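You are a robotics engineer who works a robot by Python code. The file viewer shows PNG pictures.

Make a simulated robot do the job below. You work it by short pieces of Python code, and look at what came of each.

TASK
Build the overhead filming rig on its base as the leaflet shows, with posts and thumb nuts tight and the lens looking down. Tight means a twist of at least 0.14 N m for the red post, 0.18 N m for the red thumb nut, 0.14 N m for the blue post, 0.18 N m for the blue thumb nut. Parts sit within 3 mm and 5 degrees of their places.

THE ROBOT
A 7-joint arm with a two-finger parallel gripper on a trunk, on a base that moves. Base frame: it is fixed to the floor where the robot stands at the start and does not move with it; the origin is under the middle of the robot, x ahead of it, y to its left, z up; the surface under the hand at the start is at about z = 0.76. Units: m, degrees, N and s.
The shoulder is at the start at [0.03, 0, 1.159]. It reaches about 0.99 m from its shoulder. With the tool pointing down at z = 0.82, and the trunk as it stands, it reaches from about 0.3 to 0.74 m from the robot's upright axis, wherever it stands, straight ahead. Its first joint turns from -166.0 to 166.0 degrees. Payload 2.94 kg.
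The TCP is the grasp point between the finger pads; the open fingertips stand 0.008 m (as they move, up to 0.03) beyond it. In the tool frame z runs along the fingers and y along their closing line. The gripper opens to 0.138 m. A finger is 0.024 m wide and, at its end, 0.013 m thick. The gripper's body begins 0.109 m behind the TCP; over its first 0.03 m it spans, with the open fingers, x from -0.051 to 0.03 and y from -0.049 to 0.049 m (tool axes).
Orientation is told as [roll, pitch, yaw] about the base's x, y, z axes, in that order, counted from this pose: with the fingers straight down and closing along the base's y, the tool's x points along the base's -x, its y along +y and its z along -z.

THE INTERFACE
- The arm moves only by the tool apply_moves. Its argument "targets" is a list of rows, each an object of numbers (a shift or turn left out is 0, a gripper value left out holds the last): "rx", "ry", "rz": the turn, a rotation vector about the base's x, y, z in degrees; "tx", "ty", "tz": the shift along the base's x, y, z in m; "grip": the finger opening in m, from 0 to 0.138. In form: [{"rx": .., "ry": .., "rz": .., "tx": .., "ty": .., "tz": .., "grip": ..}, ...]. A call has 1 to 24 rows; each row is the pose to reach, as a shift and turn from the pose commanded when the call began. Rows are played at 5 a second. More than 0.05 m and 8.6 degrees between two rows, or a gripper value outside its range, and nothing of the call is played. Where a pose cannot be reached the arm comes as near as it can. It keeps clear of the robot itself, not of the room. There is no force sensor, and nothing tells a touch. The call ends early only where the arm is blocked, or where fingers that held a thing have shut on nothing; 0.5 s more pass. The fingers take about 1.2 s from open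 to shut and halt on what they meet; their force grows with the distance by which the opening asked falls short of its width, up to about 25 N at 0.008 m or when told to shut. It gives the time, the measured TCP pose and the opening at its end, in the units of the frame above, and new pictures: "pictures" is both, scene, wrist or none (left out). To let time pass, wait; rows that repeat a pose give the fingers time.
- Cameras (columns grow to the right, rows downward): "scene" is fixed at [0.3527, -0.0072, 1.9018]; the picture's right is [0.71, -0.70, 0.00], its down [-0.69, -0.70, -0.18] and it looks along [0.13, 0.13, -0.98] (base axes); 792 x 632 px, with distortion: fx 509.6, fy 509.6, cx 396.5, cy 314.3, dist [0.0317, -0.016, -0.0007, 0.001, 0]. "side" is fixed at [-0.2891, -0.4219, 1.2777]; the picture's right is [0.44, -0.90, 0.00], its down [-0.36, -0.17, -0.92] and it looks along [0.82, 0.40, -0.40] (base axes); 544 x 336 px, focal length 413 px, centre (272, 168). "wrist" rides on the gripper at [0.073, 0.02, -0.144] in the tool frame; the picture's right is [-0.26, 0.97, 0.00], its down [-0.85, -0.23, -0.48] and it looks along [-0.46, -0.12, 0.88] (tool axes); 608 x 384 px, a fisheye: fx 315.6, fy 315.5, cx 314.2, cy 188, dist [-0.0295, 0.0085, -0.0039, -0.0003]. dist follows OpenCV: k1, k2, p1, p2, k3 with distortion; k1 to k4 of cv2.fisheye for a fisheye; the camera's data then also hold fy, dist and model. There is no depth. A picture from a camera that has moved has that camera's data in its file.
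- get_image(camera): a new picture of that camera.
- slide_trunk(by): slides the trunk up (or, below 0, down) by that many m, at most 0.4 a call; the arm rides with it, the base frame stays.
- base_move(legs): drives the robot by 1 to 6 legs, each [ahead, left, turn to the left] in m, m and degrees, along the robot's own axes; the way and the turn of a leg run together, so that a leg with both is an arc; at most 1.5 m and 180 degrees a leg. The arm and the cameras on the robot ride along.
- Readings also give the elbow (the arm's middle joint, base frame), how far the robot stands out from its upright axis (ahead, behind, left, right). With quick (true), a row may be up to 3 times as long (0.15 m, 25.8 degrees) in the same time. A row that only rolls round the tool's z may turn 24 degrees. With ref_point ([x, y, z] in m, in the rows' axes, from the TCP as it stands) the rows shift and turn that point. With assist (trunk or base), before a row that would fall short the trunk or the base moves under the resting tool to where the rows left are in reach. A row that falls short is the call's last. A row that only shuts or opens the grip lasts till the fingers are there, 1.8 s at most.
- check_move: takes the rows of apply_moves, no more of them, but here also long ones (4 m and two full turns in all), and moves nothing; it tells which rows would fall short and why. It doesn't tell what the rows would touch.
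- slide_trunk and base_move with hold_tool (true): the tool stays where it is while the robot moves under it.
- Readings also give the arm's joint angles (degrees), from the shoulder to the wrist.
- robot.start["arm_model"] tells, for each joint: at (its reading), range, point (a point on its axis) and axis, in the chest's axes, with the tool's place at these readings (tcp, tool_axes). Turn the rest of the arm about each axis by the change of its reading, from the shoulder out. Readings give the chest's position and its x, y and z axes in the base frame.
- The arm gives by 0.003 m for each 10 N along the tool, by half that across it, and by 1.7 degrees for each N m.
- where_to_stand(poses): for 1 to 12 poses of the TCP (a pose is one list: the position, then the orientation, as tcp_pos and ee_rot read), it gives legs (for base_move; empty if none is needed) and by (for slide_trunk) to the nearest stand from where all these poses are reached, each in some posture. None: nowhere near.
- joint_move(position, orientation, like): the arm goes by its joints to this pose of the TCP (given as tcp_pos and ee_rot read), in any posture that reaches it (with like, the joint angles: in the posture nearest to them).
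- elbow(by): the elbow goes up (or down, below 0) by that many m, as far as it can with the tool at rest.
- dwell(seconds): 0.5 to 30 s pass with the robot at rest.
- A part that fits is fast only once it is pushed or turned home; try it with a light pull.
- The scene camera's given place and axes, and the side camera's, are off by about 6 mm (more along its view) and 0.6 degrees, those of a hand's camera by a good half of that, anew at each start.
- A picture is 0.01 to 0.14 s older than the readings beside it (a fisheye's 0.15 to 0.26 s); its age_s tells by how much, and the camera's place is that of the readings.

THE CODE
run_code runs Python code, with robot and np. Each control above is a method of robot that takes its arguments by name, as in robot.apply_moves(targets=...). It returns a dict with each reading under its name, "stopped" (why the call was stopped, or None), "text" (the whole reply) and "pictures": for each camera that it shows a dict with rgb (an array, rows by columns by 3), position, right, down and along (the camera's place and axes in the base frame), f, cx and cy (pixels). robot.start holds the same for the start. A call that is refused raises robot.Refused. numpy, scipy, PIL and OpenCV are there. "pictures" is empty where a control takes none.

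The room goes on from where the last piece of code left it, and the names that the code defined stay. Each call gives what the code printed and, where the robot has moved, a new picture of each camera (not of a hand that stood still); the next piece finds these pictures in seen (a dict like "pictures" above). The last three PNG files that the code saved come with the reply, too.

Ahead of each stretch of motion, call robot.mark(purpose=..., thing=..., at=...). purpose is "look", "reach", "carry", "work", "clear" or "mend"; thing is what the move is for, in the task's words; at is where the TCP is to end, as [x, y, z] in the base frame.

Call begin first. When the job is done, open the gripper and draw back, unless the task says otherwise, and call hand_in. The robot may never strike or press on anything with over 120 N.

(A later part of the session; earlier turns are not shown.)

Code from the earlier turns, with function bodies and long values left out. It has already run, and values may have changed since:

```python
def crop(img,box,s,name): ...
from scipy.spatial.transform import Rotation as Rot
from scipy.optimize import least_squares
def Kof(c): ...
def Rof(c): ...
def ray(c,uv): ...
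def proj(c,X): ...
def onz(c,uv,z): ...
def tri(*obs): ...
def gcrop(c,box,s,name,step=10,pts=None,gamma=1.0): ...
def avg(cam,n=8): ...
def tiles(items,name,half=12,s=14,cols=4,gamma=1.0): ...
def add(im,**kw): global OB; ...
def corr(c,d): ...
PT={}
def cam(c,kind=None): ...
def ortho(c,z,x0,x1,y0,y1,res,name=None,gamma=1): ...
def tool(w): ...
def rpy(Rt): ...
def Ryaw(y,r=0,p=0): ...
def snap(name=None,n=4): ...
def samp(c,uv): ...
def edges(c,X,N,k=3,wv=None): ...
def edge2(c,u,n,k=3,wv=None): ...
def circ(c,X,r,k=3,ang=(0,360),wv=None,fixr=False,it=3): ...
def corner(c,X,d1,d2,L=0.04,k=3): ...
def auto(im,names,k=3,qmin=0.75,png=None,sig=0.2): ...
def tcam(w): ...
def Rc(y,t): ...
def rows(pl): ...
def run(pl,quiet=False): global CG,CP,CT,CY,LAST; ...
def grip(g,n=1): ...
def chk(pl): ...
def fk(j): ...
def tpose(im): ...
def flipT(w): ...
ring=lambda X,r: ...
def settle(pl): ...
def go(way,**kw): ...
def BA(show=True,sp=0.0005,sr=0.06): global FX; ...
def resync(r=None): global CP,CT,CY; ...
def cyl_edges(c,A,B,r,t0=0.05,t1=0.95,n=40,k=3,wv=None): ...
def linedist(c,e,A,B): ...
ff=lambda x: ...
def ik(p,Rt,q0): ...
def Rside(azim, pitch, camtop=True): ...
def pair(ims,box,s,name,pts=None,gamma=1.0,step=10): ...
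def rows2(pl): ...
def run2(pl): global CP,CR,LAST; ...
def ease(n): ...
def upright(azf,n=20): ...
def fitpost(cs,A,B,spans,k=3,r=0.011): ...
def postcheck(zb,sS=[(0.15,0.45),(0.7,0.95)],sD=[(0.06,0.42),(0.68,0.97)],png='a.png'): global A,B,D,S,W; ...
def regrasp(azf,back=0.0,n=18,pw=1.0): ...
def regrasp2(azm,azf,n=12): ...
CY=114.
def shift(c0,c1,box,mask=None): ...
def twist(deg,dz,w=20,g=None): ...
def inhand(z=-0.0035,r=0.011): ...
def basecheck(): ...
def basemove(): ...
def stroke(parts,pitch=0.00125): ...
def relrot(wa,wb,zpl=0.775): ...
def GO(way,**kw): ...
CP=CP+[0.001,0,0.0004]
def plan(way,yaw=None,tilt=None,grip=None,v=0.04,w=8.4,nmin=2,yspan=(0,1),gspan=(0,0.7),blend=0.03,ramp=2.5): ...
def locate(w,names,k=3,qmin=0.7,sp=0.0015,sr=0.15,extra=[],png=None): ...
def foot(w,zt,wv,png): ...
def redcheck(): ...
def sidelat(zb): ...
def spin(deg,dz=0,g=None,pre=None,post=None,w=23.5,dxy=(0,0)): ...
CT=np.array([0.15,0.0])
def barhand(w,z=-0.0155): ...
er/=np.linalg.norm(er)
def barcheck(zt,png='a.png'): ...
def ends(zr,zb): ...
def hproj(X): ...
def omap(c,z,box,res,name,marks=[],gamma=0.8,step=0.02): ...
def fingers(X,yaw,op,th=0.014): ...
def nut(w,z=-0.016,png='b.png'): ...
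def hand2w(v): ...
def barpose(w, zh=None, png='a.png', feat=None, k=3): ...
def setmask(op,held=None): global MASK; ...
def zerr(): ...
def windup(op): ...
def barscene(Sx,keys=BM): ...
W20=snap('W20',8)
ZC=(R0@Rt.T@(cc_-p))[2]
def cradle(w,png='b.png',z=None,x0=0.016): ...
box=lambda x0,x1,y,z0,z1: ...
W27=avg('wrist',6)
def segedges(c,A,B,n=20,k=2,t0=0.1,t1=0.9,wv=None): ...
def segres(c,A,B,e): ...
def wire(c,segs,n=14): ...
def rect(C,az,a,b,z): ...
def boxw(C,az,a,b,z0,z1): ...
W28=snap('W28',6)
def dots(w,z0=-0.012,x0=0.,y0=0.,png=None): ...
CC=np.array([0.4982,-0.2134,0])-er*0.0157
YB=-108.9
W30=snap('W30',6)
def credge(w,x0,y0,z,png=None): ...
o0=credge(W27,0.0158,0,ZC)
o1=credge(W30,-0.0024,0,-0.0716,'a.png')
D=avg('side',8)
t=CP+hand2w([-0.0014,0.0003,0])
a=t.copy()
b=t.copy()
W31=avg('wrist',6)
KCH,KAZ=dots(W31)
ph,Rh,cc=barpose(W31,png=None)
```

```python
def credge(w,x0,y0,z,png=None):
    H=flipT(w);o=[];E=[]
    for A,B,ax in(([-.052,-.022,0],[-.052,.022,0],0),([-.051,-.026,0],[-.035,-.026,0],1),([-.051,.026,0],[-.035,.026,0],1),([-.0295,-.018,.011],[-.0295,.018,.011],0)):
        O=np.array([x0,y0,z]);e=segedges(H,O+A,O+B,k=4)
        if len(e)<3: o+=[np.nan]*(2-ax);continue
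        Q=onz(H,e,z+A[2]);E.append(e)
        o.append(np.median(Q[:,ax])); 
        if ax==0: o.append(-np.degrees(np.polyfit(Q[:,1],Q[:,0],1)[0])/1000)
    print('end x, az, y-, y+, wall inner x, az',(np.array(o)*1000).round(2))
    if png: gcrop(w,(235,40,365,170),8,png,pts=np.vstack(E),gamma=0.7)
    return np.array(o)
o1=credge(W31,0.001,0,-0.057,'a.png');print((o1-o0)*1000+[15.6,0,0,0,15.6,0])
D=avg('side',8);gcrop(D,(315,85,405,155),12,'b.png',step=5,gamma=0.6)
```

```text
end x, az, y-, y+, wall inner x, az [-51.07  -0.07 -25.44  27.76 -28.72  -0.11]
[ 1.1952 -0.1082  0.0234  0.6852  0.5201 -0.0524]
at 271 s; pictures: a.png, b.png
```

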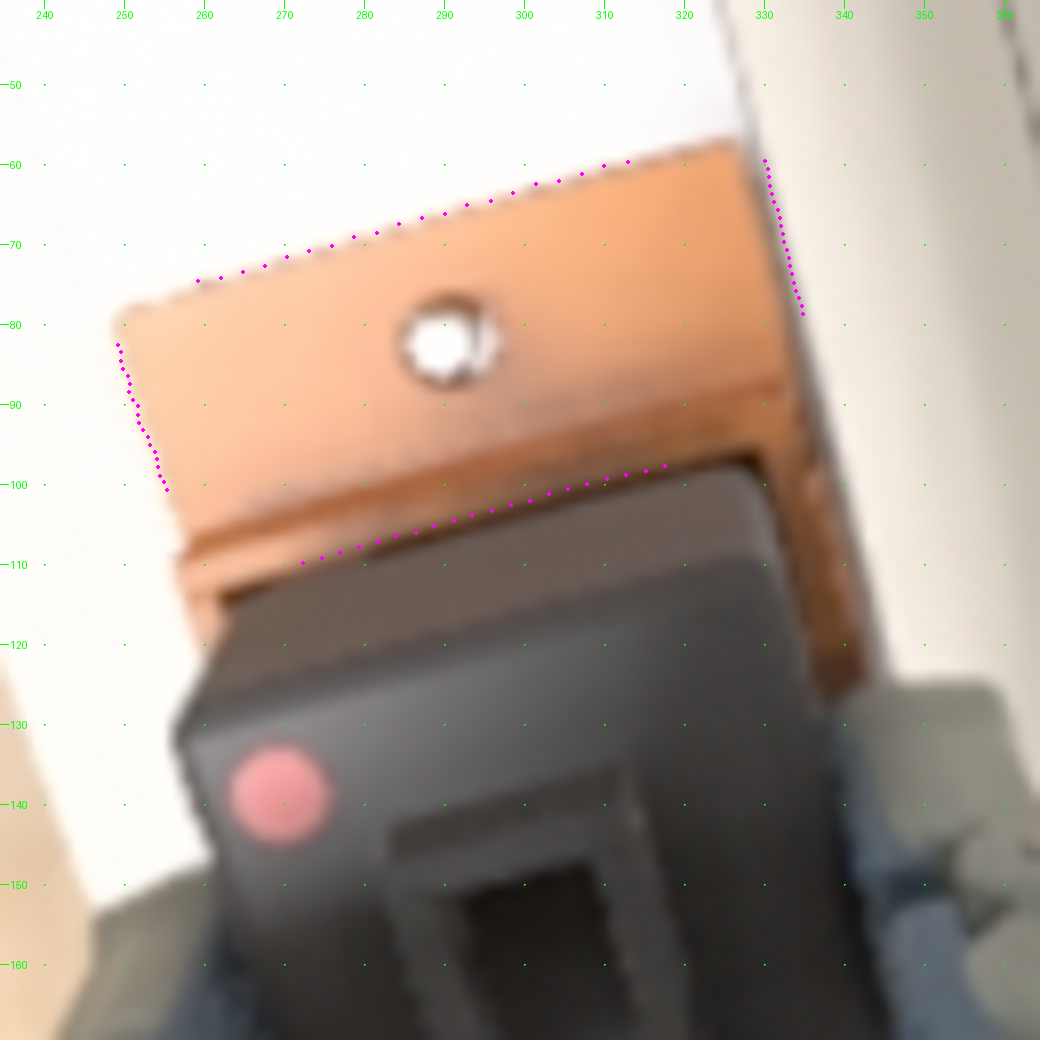

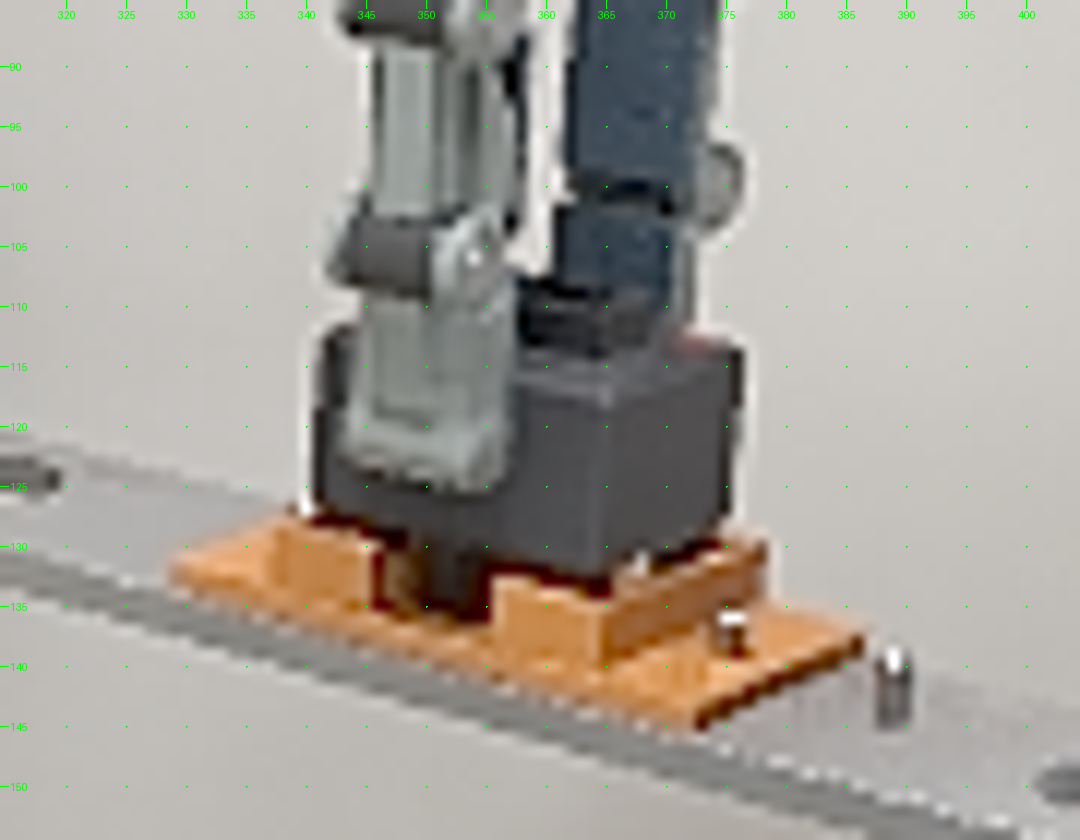

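```python
def toz(*zs,d=(0,0,0),g=0.0):
    t=CP+hand2w(d);run([(np.r_[t[:2],z],CY,CT,g) for z in zs]);e=zerr();print('  zerr %.1f  actual z %.4f'%(e*1000,CP[2]+e));return e
e=toz(1.066,1.061,d=(0.0003,0,0))
if e<0.0013:
    e=toz(1.054)
    Wa=avg('wrist',6);dots(Wa)
    robot.mark(purpose='work',thing='camera',at=[float(CP[0]),float(CP[1]),1.054])
    e=toz(1.049)
    Wb=avg('wrist',6);dots(Wb);zs=CP[2]+e
    e=toz(zs+0.0012)
    Wc=avg('wrist',6);dots(Wc)
    for nm,b in(('lamp hole far',(322,258,372,295)),('cradle near',(250,60,335,95))): print(nm,shift(Wb,Wa,b),shift(Wb,Wc,b))
    ph,Rh,cc=barpose(Wc,png=None)
D=avg('side',8);gcrop(D,(315,85,405,155),12,'b.png',step=5,gamma=0.6)
```

```text
t 271.7 cmd [ 0.4937 -0.227   1.061 ] -108.9 err cam [-0.  -1.1 -0.1] [ 0.09 -0.05  0.1 ] read [-0.7 -0.4 -0.7] [0.0, -0.1, -108.7] open 0.0419 j [18.1, 35.3, -36.4, 84.2, 21.8, 67.6, 51.0] trunk 0.075
  zerr -0.4  actual z 1.0606
t 272.1 cmd [ 0.4937 -0.227   1.054 ] -108.9 err cam [-1.5 -0.9  2.4] [-0.04 -0.06  0.16] read [ 0.7 -0.1  0.8] [0.1, -0.1, -108.7] open 0.0419 j [18.1, 35.7, -36.2, 84.7, 22.1, 66.8, 50.7] trunk 0.075
  zerr 1.6  actual z 1.0556
dots centre (hand) mm [  0.32   0.16 -10.97] az -0.06 [[269.51, 138.78], [341.27, 197.45]]
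t 272.4 cmd [ 0.4937 -0.227   1.049 ] -108.9 err cam [-1.  -0.7  5.9] [-0.09 -0.25  0.15] read [ 0.5 -0.   5.7] [0.2, 0.0, -108.7] open 0.0419 j [18.2, 35.8, -36.1, 84.7, 22.3, 66.6, 50.7] trunk 0.075
  zerr 5.8  actual z 1.0548
dots centre (hand) mm [  0.36   0.14 -11.1 ] az -0.02 [[269.51, 138.81], [341.25, 197.38]]
t 273.1 cmd [ 0.4937 -0.227   1.056 ] -108.9 err cam [-1.5 -0.3  0.9] [-0.03  0.02  0.2 ] read [ 0.5 -0.  -0.9] [0.0, 0.1, -108.7] open 0.0419 j [18.1, 35.7, -36.2, 84.6, 22.0, 66.9, 50.8] trunk 0.075
  zerr 0.0  actual z 1.0560
dots centre (hand) mm [  0.33   0.15 -11.  ] az -0.01 [[269.48, 138.8], [341.28, 197.4]]
lamp hole far (array([-0.0839, -4.6955]), np.float64(4.57258172662607)) (array([ 0.0418, -0.4199]), np.float64(3.06347490670432))
cradle near (array([ 0.1211, -1.3106]), np.float64(7.436688869507913)) (array([-0.0063, -0.2388]), np.float64(4.962304459094446))
bar edges [('c', (-0.116, 0.0163), 14, 0.02), ('x', -0.028, 43, -0.04), ('x', 0.028, 24, 0.27)]
TCP in bar frame (lat,along,z) mm [ 0.96  1.63 51.97] reading [-0.87  0.01 50.95] tilt [0.01 0.25] yaw -89.79
at 273 s; pictures: scene, wrist, side, b.png
```

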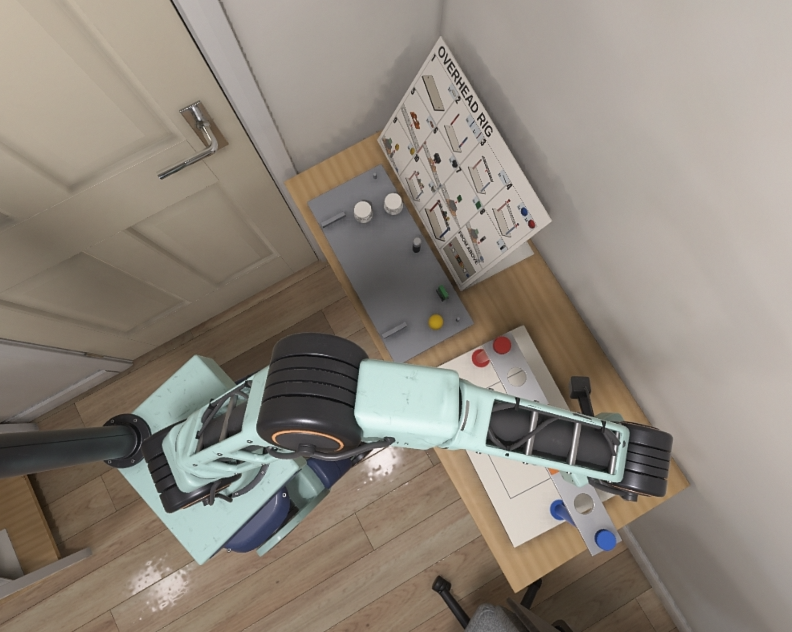

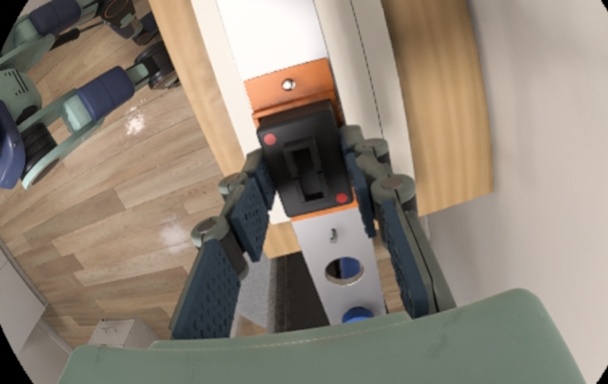

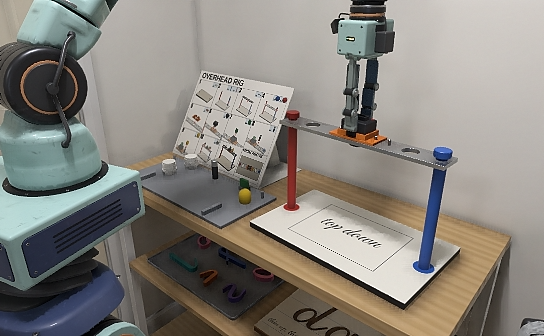

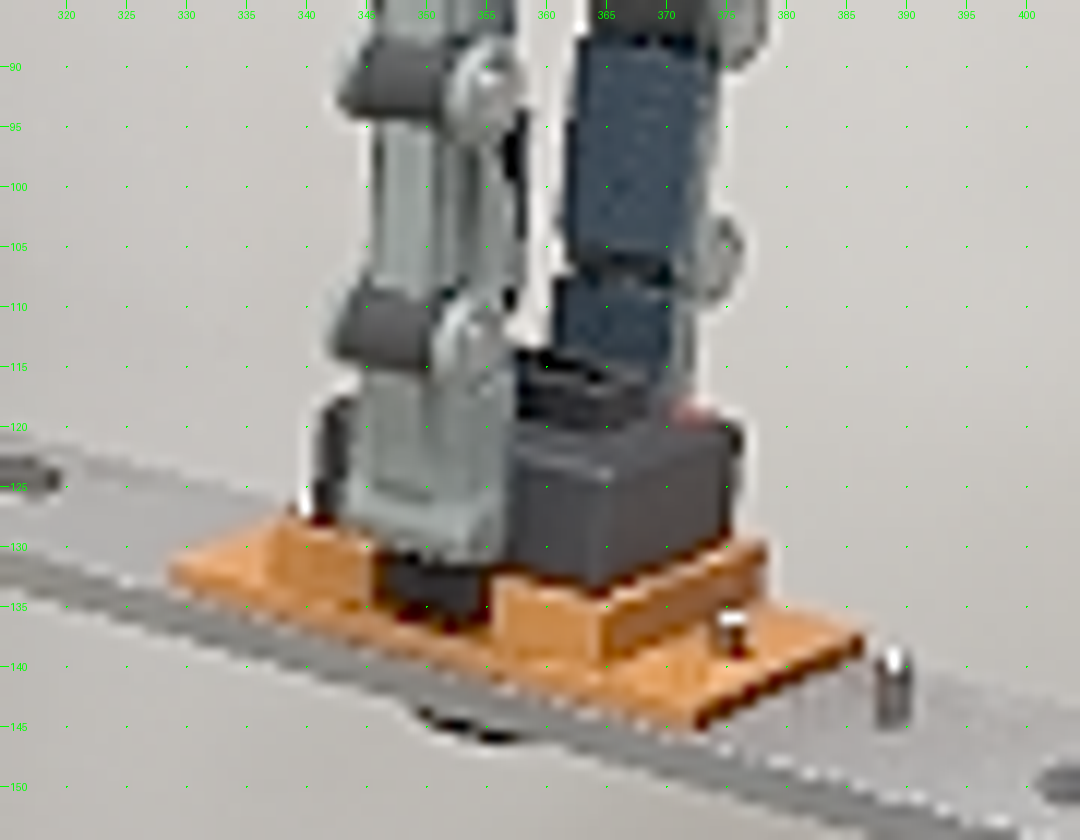

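```python
e=toz(1.0574,1.0575)
Wd=avg('wrist',6);dots(Wd)
for nm,b in(('lamp hole far',(322,258,372,295)),('cradle near',(250,60,335,95))): print(nm,shift(Wb,Wc,b),shift(Wb,Wd,b))
ph,Rh,cc=barpose(Wd,png=None)
D2=avg('side',8);gcrop(D2,(315,85,405,155),12,'b.png',step=5,gamma=0.6)
print(shift(D,D2,(340,60,380,112)),shift(D,D2,(328,130,388,147)))
```

```text
t 273.6 cmd [ 0.4937 -0.227   1.0575] -108.9 err cam [-0.6 -2.   0.6] [ 0.04 -0.09  0.27] read [ 0.1 -0.   0.1] [0.1, 0.1, -108.7] open 0.0419 j [18.1, 35.5, -36.2, 84.4, 21.9, 67.1, 50.9] trunk 0.075
  zerr 0.3  actual z 1.0578
dots centre (hand) mm [  0.35   0.16 -11.03] az 0.01 [[269.5, 138.84], [341.3, 197.4]]
lamp hole far (array([ 0.0418, -0.4199]), np.float64(3.06347490670432)) (array([ 0.0014, -1.6663]), np.float64(3.527637447013128))
cradle near (array([-0.0063, -0.2388]), np.float64(4.962304459094446)) (array([-0.0052, -0.2588]), np.float64(5.706477664341534))
bar edges [('c', (-0.116, 0.0163), 14, -0.0), ('x', -0.028, 38, -0.08), ('x', 0.028, 24, 0.2)]
TCP in bar frame (lat,along,z) mm [ 0.85  1.13 53.44] reading [ 0.51 -1.39 52.09] tilt [0.11 0.41] yaw -89.81
(array([ 0.0865, -1.182 ]), np.float64(3.8268694876296774)) (array([ 0.0261, -0.0257]), np.float64(8.391871045312405))
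at 274 s; pictures: scene, wrist, side, b.png
```

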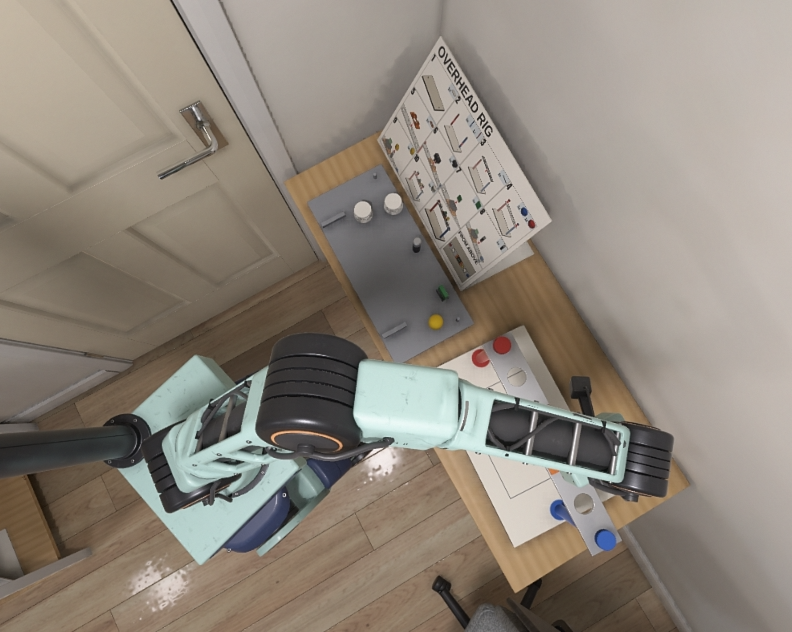

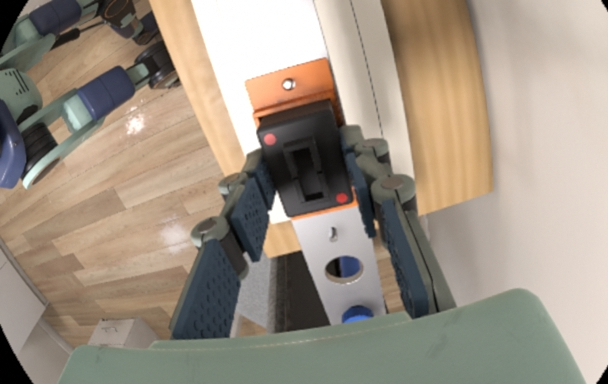

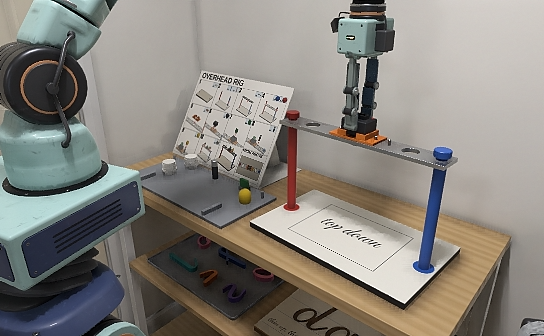

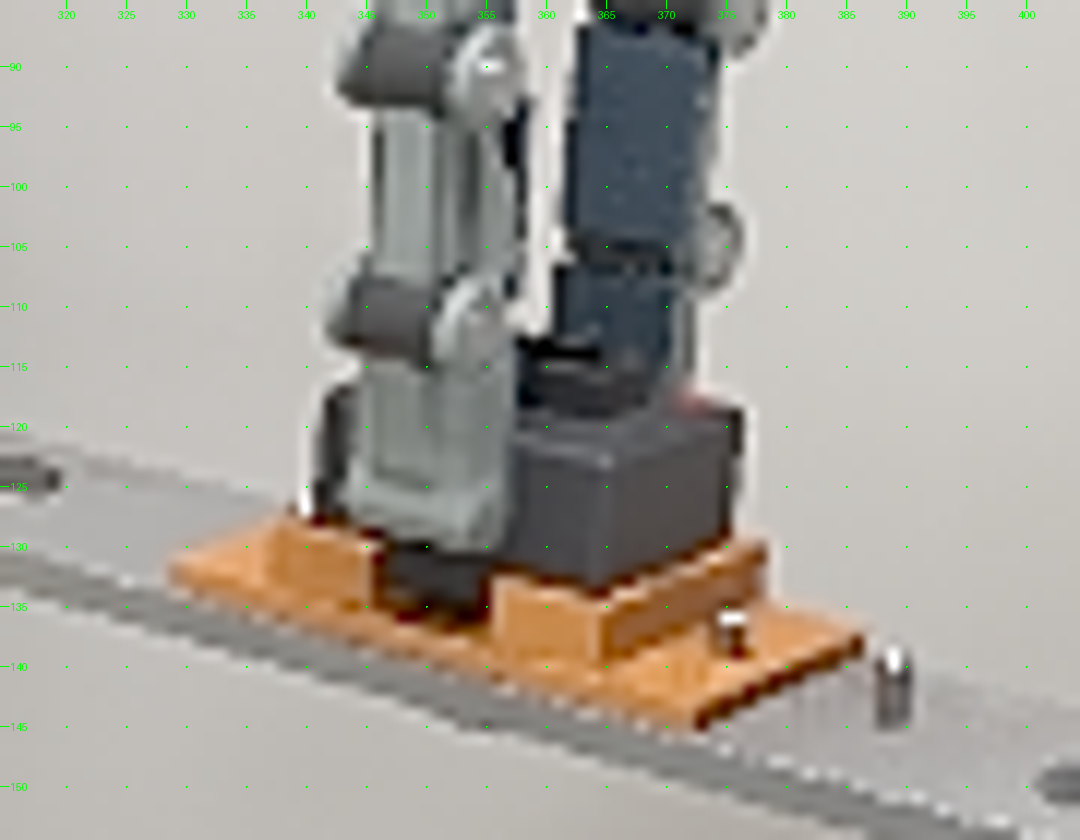

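```python
toz(1.066,1.080,1.080,1.070,1.062)
if zerr()<0.0013:
    toz(1.056,1.051,1.0472,1.047)
    Wb2=avg('wrist',6);dots(Wb2);Db=avg('side',8)
    def rise(w0,w1):
        a=shift(w0,w1,(322,258,372,295))[0];b=shift(w0,w1,(250,60,335,95))[0];return round(-(a[1]-b[1])/0.66,2)
    print('vs first press',rise(Wb,Wb2))
    toz(1.054,1.0563,1.0564)
    Wc2=avg('wrist',6);dots(Wc2);Dc=avg('side',8)
    print('rise',rise(Wb2,Wc2),-shift(Db,Dc,(340,60,380,112))[0][1]/0.487)
```

```text
t 275.0 cmd [ 0.4937 -0.227   1.062 ] -108.9 err cam [-0.7 -0.8  0.7] [ 0.01 -0.02  0.14] read [1.  0.2 0.3] [0.0, 0.1, -108.7] open 0.0419 j [18.0, 35.2, -36.2, 84.1, 21.6, 67.7, 51.2] trunk 0.075
  zerr 0.5  actual z 1.0625
t 275.9 cmd [ 0.4937 -0.227   1.047 ] -108.9 err cam [-2.  -1.   8.8] [-0.06 -0.34  0.17] read [-0.1 -0.2  7. ] [0.4, 0.0, -108.7] open 0.0419 j [18.4, 35.8, -35.9, 84.5, 22.1, 66.6, 50.8] trunk 0.075
  zerr 7.9  actual z 1.0549
dots centre (hand) mm [  0.41   0.13 -11.13] az -0.0 [[269.53, 138.89], [341.26, 197.43]]
vs first press -0.31
t 277.0 cmd [ 0.4937 -0.227   1.0564] -108.9 err cam [ 1.1 -0.9  1. ] [-0.02 -0.03  0.27] read [ 1.4 -0.2 -0.6] [0.1, 0.0, -108.7] open 0.0419 j [18.2, 35.5, -36.0, 84.5, 21.8, 67.0, 51.0] trunk 0.075
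  zerr 0.2  actual z 1.0566
dots centre (hand) mm [  0.38   0.15 -11.1 ] az -0.02 [[269.54, 138.84], [341.28, 197.41]]
rise 2.95 2.239392951233627
at 277 s; pictures: scene, wrist, side
```

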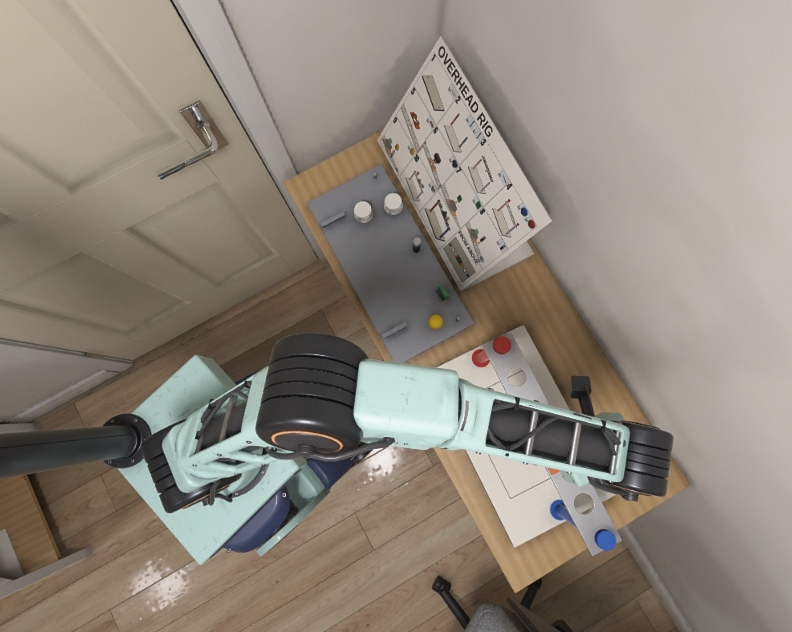

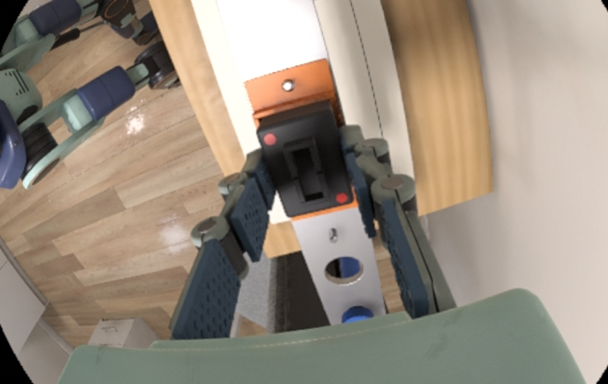

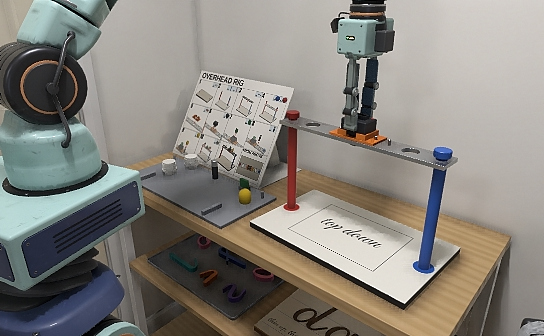

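```python
H=flipT(Wb2)
o2=credge(Wb2,0.0005,0,-0.044);print((o2-o0)*1000+[15.6,0,0,0,15.6,0])
sg=rect([0.0004,0.00015],0,.0325,.0245,-0.033)+rect([0.0004,0.00015],0,.0295,.0215,-0.033)+rect([0.0004,0.00015],0,.052,.026,-0.044)
gcrop(Wb2,(235,50,375,235),6,'a.png',pts=wire(H,sg,25),gamma=0.6,step=0)
H=flipT(W27)
sg=rect([0.0157,0.0001],0,.0325,.0245,ZC+.011)+rect([0.0157,0.0001],0,.0295,.0215,ZC+.011)+rect([0.0157,0.0001],0,.052,.026,ZC)
gcrop(W27,(235,75,375,260),6,'b.png',pts=wire(H,sg,25),gamma=0.6,step=0)
gcrop(Db,(315,85,405,155),12,'c.png',step=5,gamma=0.6)
```

```text
end x, az, y-, y+, wall inner x, az [-52.3    0.11 -25.87  27.33 -29.77   0.16]
[-0.0375  0.0686 -0.4141  0.2485 -0.5236  0.215 ]
at 277 s; pictures: a.png, b.png, c.png
```

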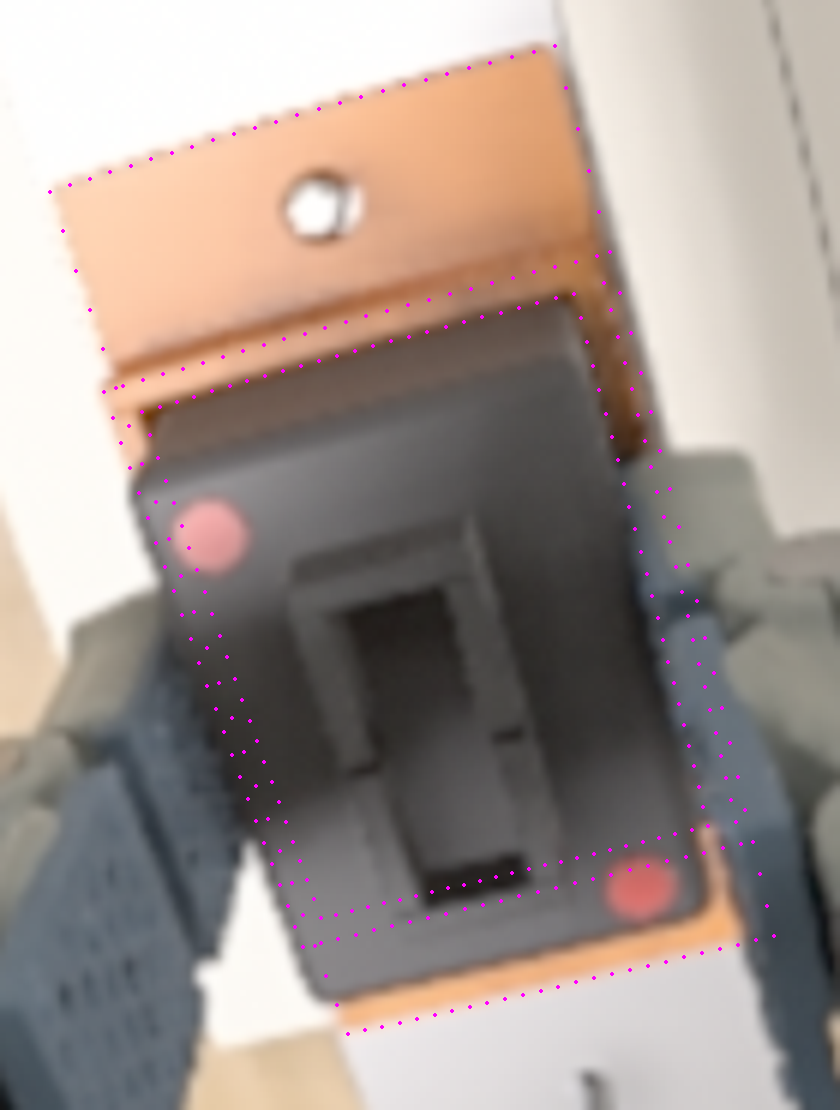

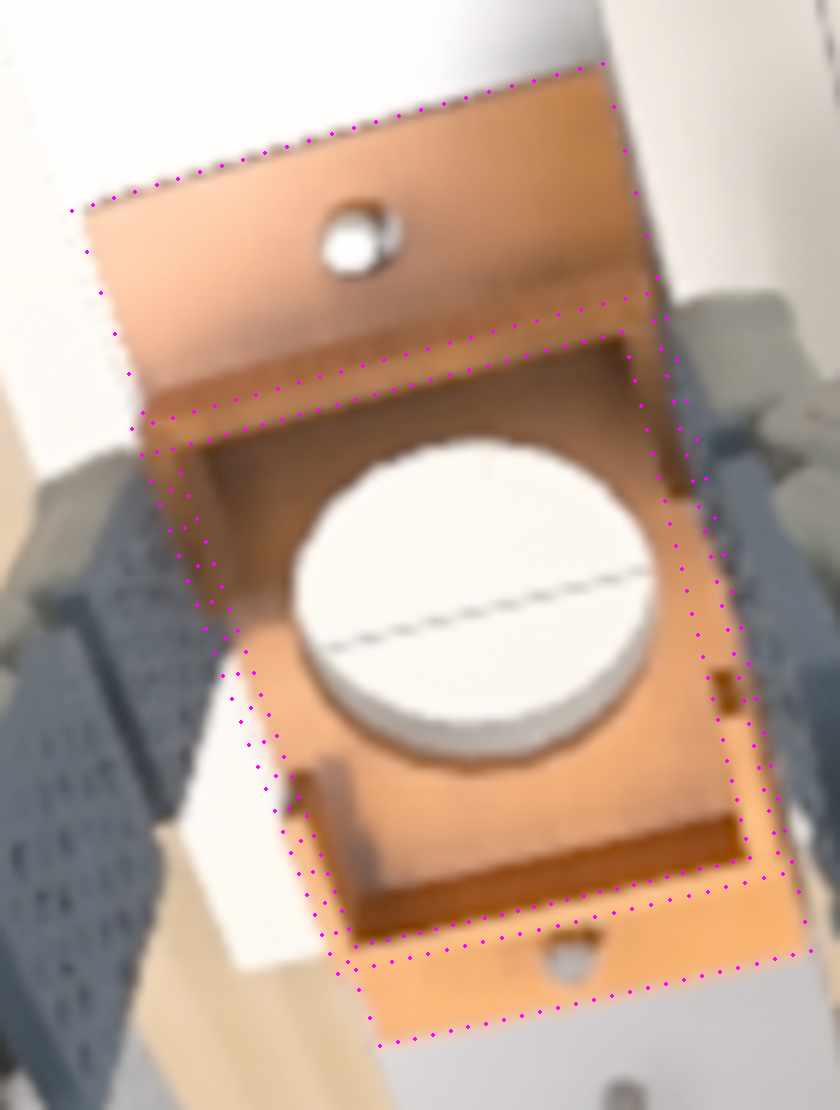

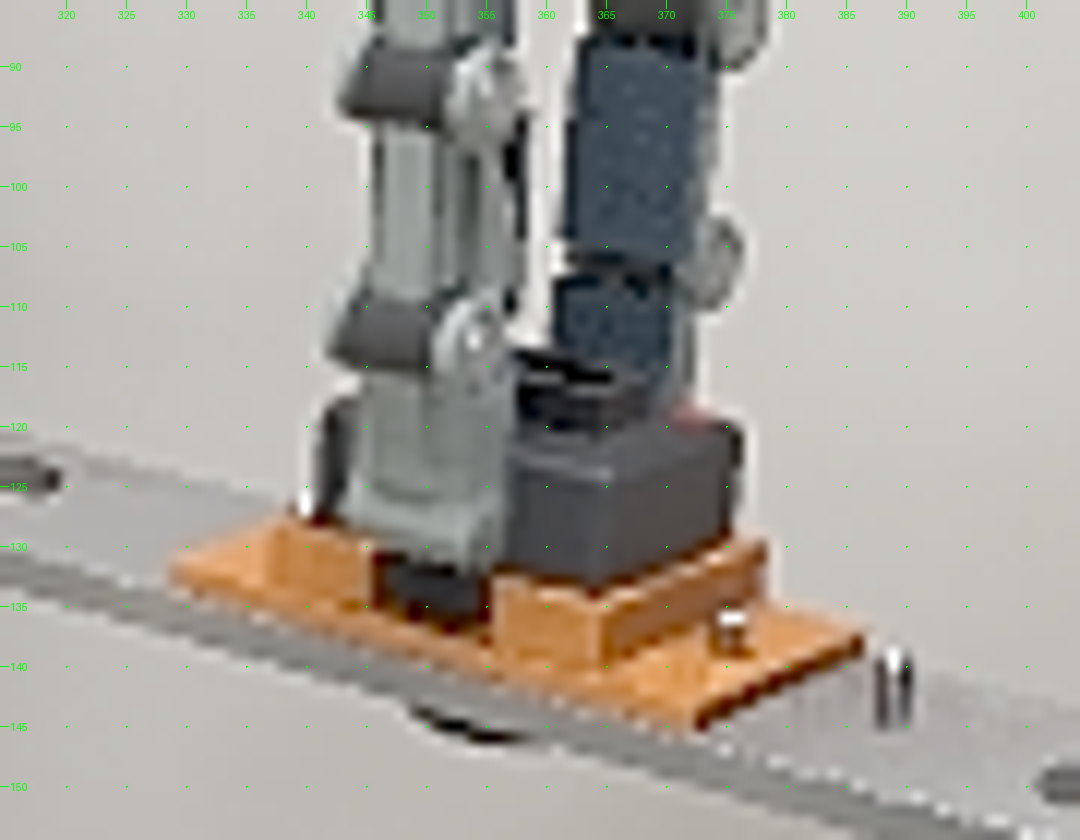

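```python
for nm,d in(('first pull 1.0560',D),('1.0575',D2),('1.0564',Dc)):
    print(nm,round(-shift(Db,d,(340,60,380,112))[0][1]/0.487,2),'body',round(-shift(Db,d,(358,110,380,127))[0][1]/0.487,2),'bar',round(-shift(Db,d,(328,138,346,147))[0][1]/0.487,2),d.get('age_s'))
print([w.get('age_s') for w in(Wa,Wb,Wc,Wd,Wb2,Wc2)]);print(Wc.keys())
print([rise(Wb2,w) for w in(Wa,Wb,Wc,Wd,Wc2)])
```

```text
first pull 1.0560 0.48 body 0.4 bar -0.14 0.085
1.0575 2.85 body 2.65 bar -0.08 0.102
1.0564 2.24 body 2.05 bar -0.1 0.058
[0.206, 0.19, 0.208, 0.192, 0.196, 0.181]
dict_keys(['position', 'right', 'down', 'along', 'f', 'cx', 'cy', 'fy', 'dist', 'model', 'age_s', 'rgb'])
[np.float64(5.79), np.float64(0.15), np.float64(0.5), np.float64(2.3), np.float64(2.95)]
at 277 s; pictures: none, as the robot has not moved
```

```python
toz(1.066,1.080,1.080,1.070,1.062,d=(-0.0002,0,0))
if zerr()<0.0013:
    toz(1.056,1.051,1.0482,1.048)
    Wb3=avg('wrist',6);dots(Wb3);Db3=avg('side',8)
    toz(1.053,1.0553,1.0554)
    Wc3=avg('wrist',6);dots(Wc3);Dc3=avg('side',8)
    print('rise',rise(Wb2,Wb3),rise(Wb2,Wc3),[round(-shift(Db,d,(340,60,380,112))[0][1]/0.487,2) for d in(Db3,Dc3)])
```

```text
t 278.3 cmd [ 0.4938 -0.2268  1.062 ] -108.9 err cam [-0.8 -1.9 -0.9] [-0.08  0.09  0.13] read [ 0.4 -0.6 -0.2] [0.0, 0.0, -108.7] open 0.0419 j [18.2, 35.2, -36.0, 84.1, 21.5, 67.6, 51.3] trunk 0.075
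  zerr -0.5  actual z 1.0615
t 279.3 cmd [ 0.4938 -0.2268  1.048 ] -108.9 err cam [-1.3 -1.   7.2] [-0.05 -0.22  0.18] read [-0.6 -0.5  5.3] [0.3, 0.0, -108.7] open 0.0419 j [18.5, 35.7, -35.7, 84.6, 22.0, 66.6, 50.9] trunk 0.075
  zerr 6.2  actual z 1.0542
dots centre (hand) mm [  0.42   0.14 -11.12] az 0.0 [[269.54, 138.9], [341.28, 197.43]]
t 280.1 cmd [ 0.4938 -0.2268  1.0554] -108.9 err cam [ 1.3 -0.8  0.9] [-0.02 -0.04  0.27] read [ 1.1 -0.5  0.2] [0.1, 0.1, -108.6] open 0.0419 j [18.3, 35.5, -35.8, 84.6, 21.7, 66.8, 51.2] trunk 0.075
  zerr 0.5  actual z 1.0559
dots centre (hand) mm [  0.45   0.12 -11.17] az 0.03 [[269.52, 138.94], [341.27, 197.42]]
rise 0.47 0.43 [np.float64(0.11), np.float64(0.77)]
at 280 s; pictures: scene, wrist, side
```

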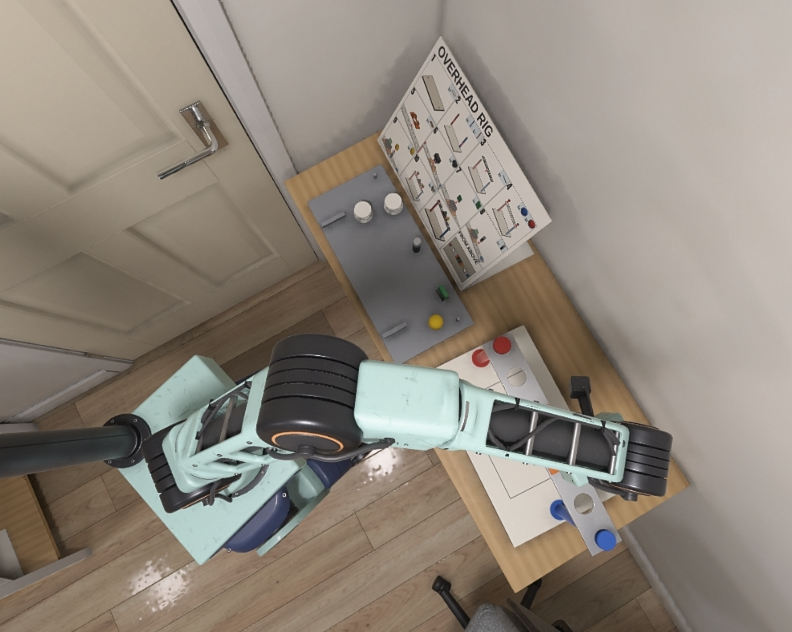

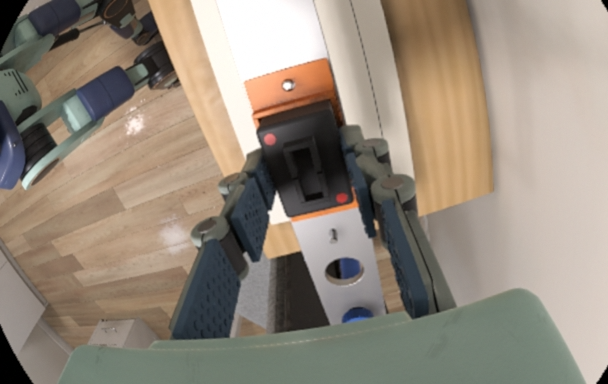

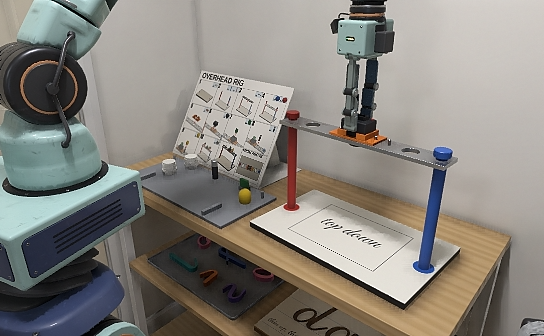

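```python
S=avg('scene',16);D=avg('side',16)
u=proj(cam(S),[0.59,0.10,0.8]).astype(int);gcrop(S,(u[0]-25,u[1]-20,u[0]+25,u[1]+45),16,'a.png',step=5,gamma=0.7)
P=[]
for a_28,a_23 in(((251.8,252.3),(104,276.5)),((281.7,238.7),(126,273.8)),((287.8,246.6),(131,282.2)),((258,260),(109,284.5))):
    X,r=tri((cam('W28'),a_28),(cam('W23'),a_23));print(X,r);P.append(X)
P=np.array(P);print(P.mean(0),np.linalg.norm(P-np.roll(P,1,0),axis=1))
print(onz(cam('W28'),(286,215.5),0.7702),onz(cam('W28'),(283,210),0.7702),onz(cam('W28'),(254.5,224),0.7702))
u=proj(cam(D),[0.56,0.08,0.79]).astype(int);gcrop(D,(u[0]-20,u[1]-20,u[0]+20,u[1]+20),22,'b.png',step=5,gamma=0.7)
gcrop(W20,(255,135,430,285),6,'c.png',gamma=0.7)
```

```text
[0.5858 0.0868 0.8034] [array([-0.1, -0.2]), array([0.1, 0.2])]
[0.5935 0.1131 0.8031] [array([-0.1, -0.1]), array([0.1, 0.1])]
[0.601  0.1116 0.8045] [array([-0.1, -0.1]), array([0. , 0.1])]
[0.5936 0.085  0.8045] [array([-0.1, -0.2]), array([0.1, 0.2])]
[0.5935 0.0991 0.8039] [0.0081 0.0274 0.0078 0.0276]
[0.5951 0.1127 0.7702] [0.5898 0.115  0.7702] [0.5818 0.0873 0.7702]
at 280 s; pictures: a.png, b.png, c.png
```

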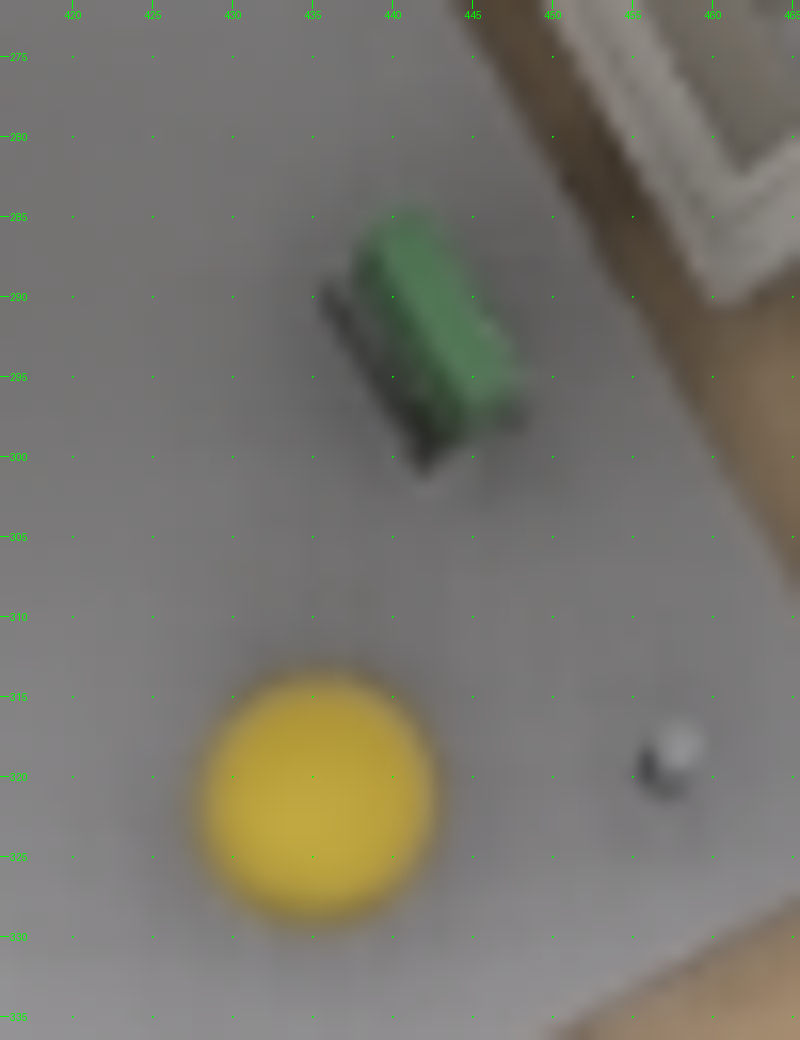

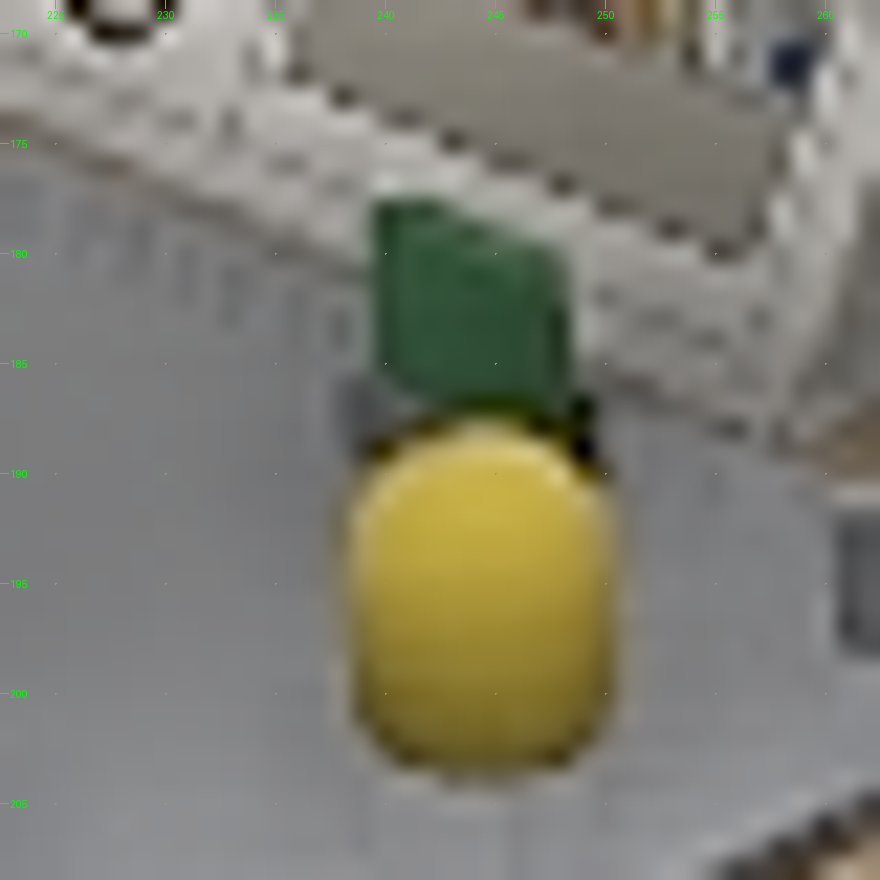

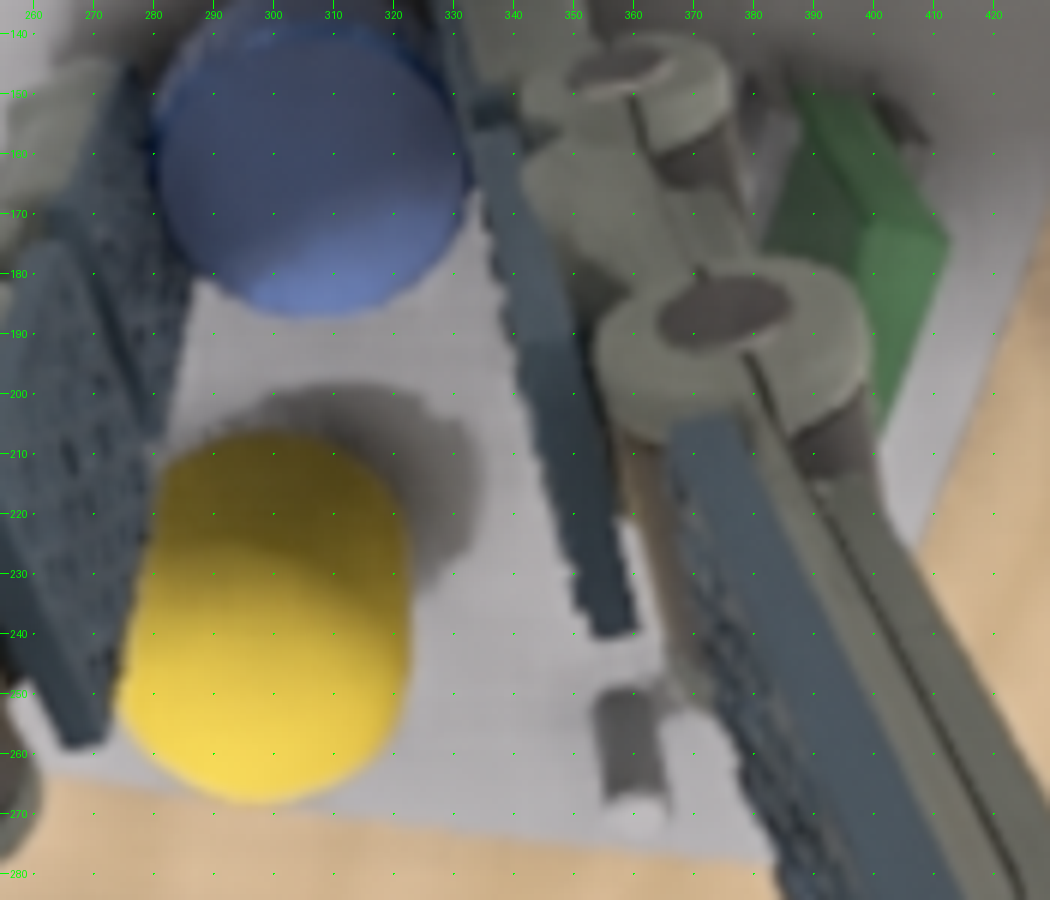

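```python
obs=[('W28',0,(251.8,252.3)),('W28',1,(281.7,238.7)),('W28',2,(287.8,246.6)),('W28',3,(258,260)),('W23',0,(104,276.5)),('W23',1,(126,273.8)),('W23',2,(131,282.2)),('W23',3,(109,284.5)),('W20',1,(397.3,170.3)),('W20',2,(413,173.5))]
def cor(x): 
    R=Rot.from_euler('z',x[3],degrees=True);return [x[:3]+R.apply([sx*x[4],sy*x[5],0]) for sx,sy in((-1,1),(1,1),(1,-1),(-1,-1))]
s=least_squares(lambda x:np.concatenate([proj(cam(n),cor(x)[i])-u for n,i,u in obs]),[0.5935,0.099,0.803,74,0.014,0.004],x_scale=[1e-3]*3+[1,1e-3,1e-3]);print(s.x,np.std(s.fun));CARD=s.x
# slot
obs=[('W20',0,(278.5,48)),('W20',1,(353.5,81.5)),('W20',2,(366.5,58.5)),('W20',3,(291.5,23.5)),('W23',0,(103.8,207.3)),('W23',1,(120.3,251.5)),('W23',2,(133.8,252.8)),('W23',3,(118,208))]
def cor2(x): 
    R=Rot.from_euler('z',x[3],degrees=True);return [x[:3]+R.apply([sx*x[4],sy*x[5],0]) for sx,sy in((-1,-1),(1,-1),(1,1),(-1,1))]
s=least_squares(lambda x:np.concatenate([proj(cam(n),cor2(x)[i])-u for n,i,u in obs]),[0.558,0.178,0.833,-30.6,0.0145,0.005],x_scale=[1e-3]*3+[1,1e-3,1e-3]);print(s.x,np.std(s.fun),(PT['k1']+PT['k2'])/2)
sg=boxw(CARD[:3],CARD[3],CARD[4],CARD[5],0.7702,CARD[2])+boxw(CARD[:3],CARD[3],CARD[4],0.009,0.7702,0.780)
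gcrop(W28,(240,200,310,270),14,'b.png',step=5,gamma=0.7,pts=wire(cam('W28'),sg))
```

```text
[ 0.593   0.1002  0.8047 74.6059  0.0139  0.0043] 0.4416450811741417
[  0.5579   0.1782   0.8328 -30.5626   0.0148   0.005 ] 0.4091536409733033 [0.5579 0.178  0.8256]
at 280 s; pictures: b.png
```

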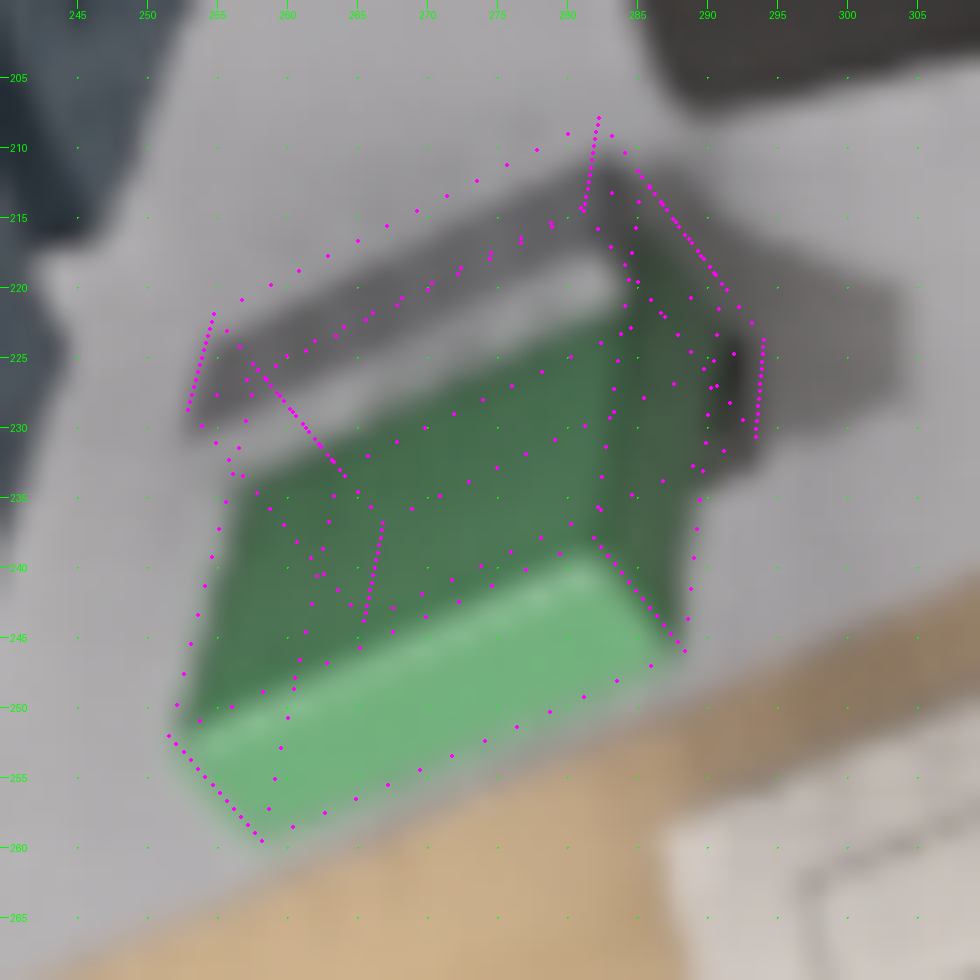

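```python
KSEAT=CP.copy();KSEAT[2]=1.0545
robot.mark(purpose='clear',thing='camera',at=[float(CP[0]),float(CP[1]),1.105])
run([(KSEAT,CY,CT,0.058)])
tg=np.array([0.5932,0.1000,0.819])
robot.mark(purpose='reach',thing='green card',at=[0.5932,0.1,0.816])
GO([[CP[0],CP[1],1.115],[0.565,0.055,1.095],[tg[0],tg[1],1.0],tg],yaw=-105.9,grip=0.03,gspan=(0.25,1),yspan=(0.2,0.8),v=0.048,blend=0.025,ramp=3.5)
W32=snap('W32',6);H=flipT(W32)
S32=avg('scene',12);D32=avg('side',12)
gcrop(W32,(240,100,380,240),7,'a.png',pts=wire(cam('W32'),boxw(CARD[:3],74.1,CARD[4],CARD[5],0.7702,CARD[2])),gamma=0.7)
```

```text
t 280.9 cmd [ 0.4938 -0.2268  1.0545] -108.9 err cam [ 0.1 -1.2  0.7] [0.03 0.01 0.2 ] read [0.9 0.8 0.8] [0.1, 0.1, -108.6] open 0.058 j [18.3, 35.6, -35.7, 84.6, 21.7, 66.7, 51.2] trunk 0.075
18 rows
t 284.8 cmd [0.5932 0.1    0.819 ] -105.9 err cam [-0.1 -1.   0.5] [-0.17  0.05 -0.26] read [ 1.   0.3 -0.2] [0.2, -0.2, -105.9] open 0.03 j [-11.4, 50.9, -21.1, 99.7, 28.9, 34.8, 79.4] trunk 0.075
tool [0.5931 0.099  0.8195] [  -0.     -0.18 -106.16]
at 285 s; pictures: scene, wrist, side, a.png
```

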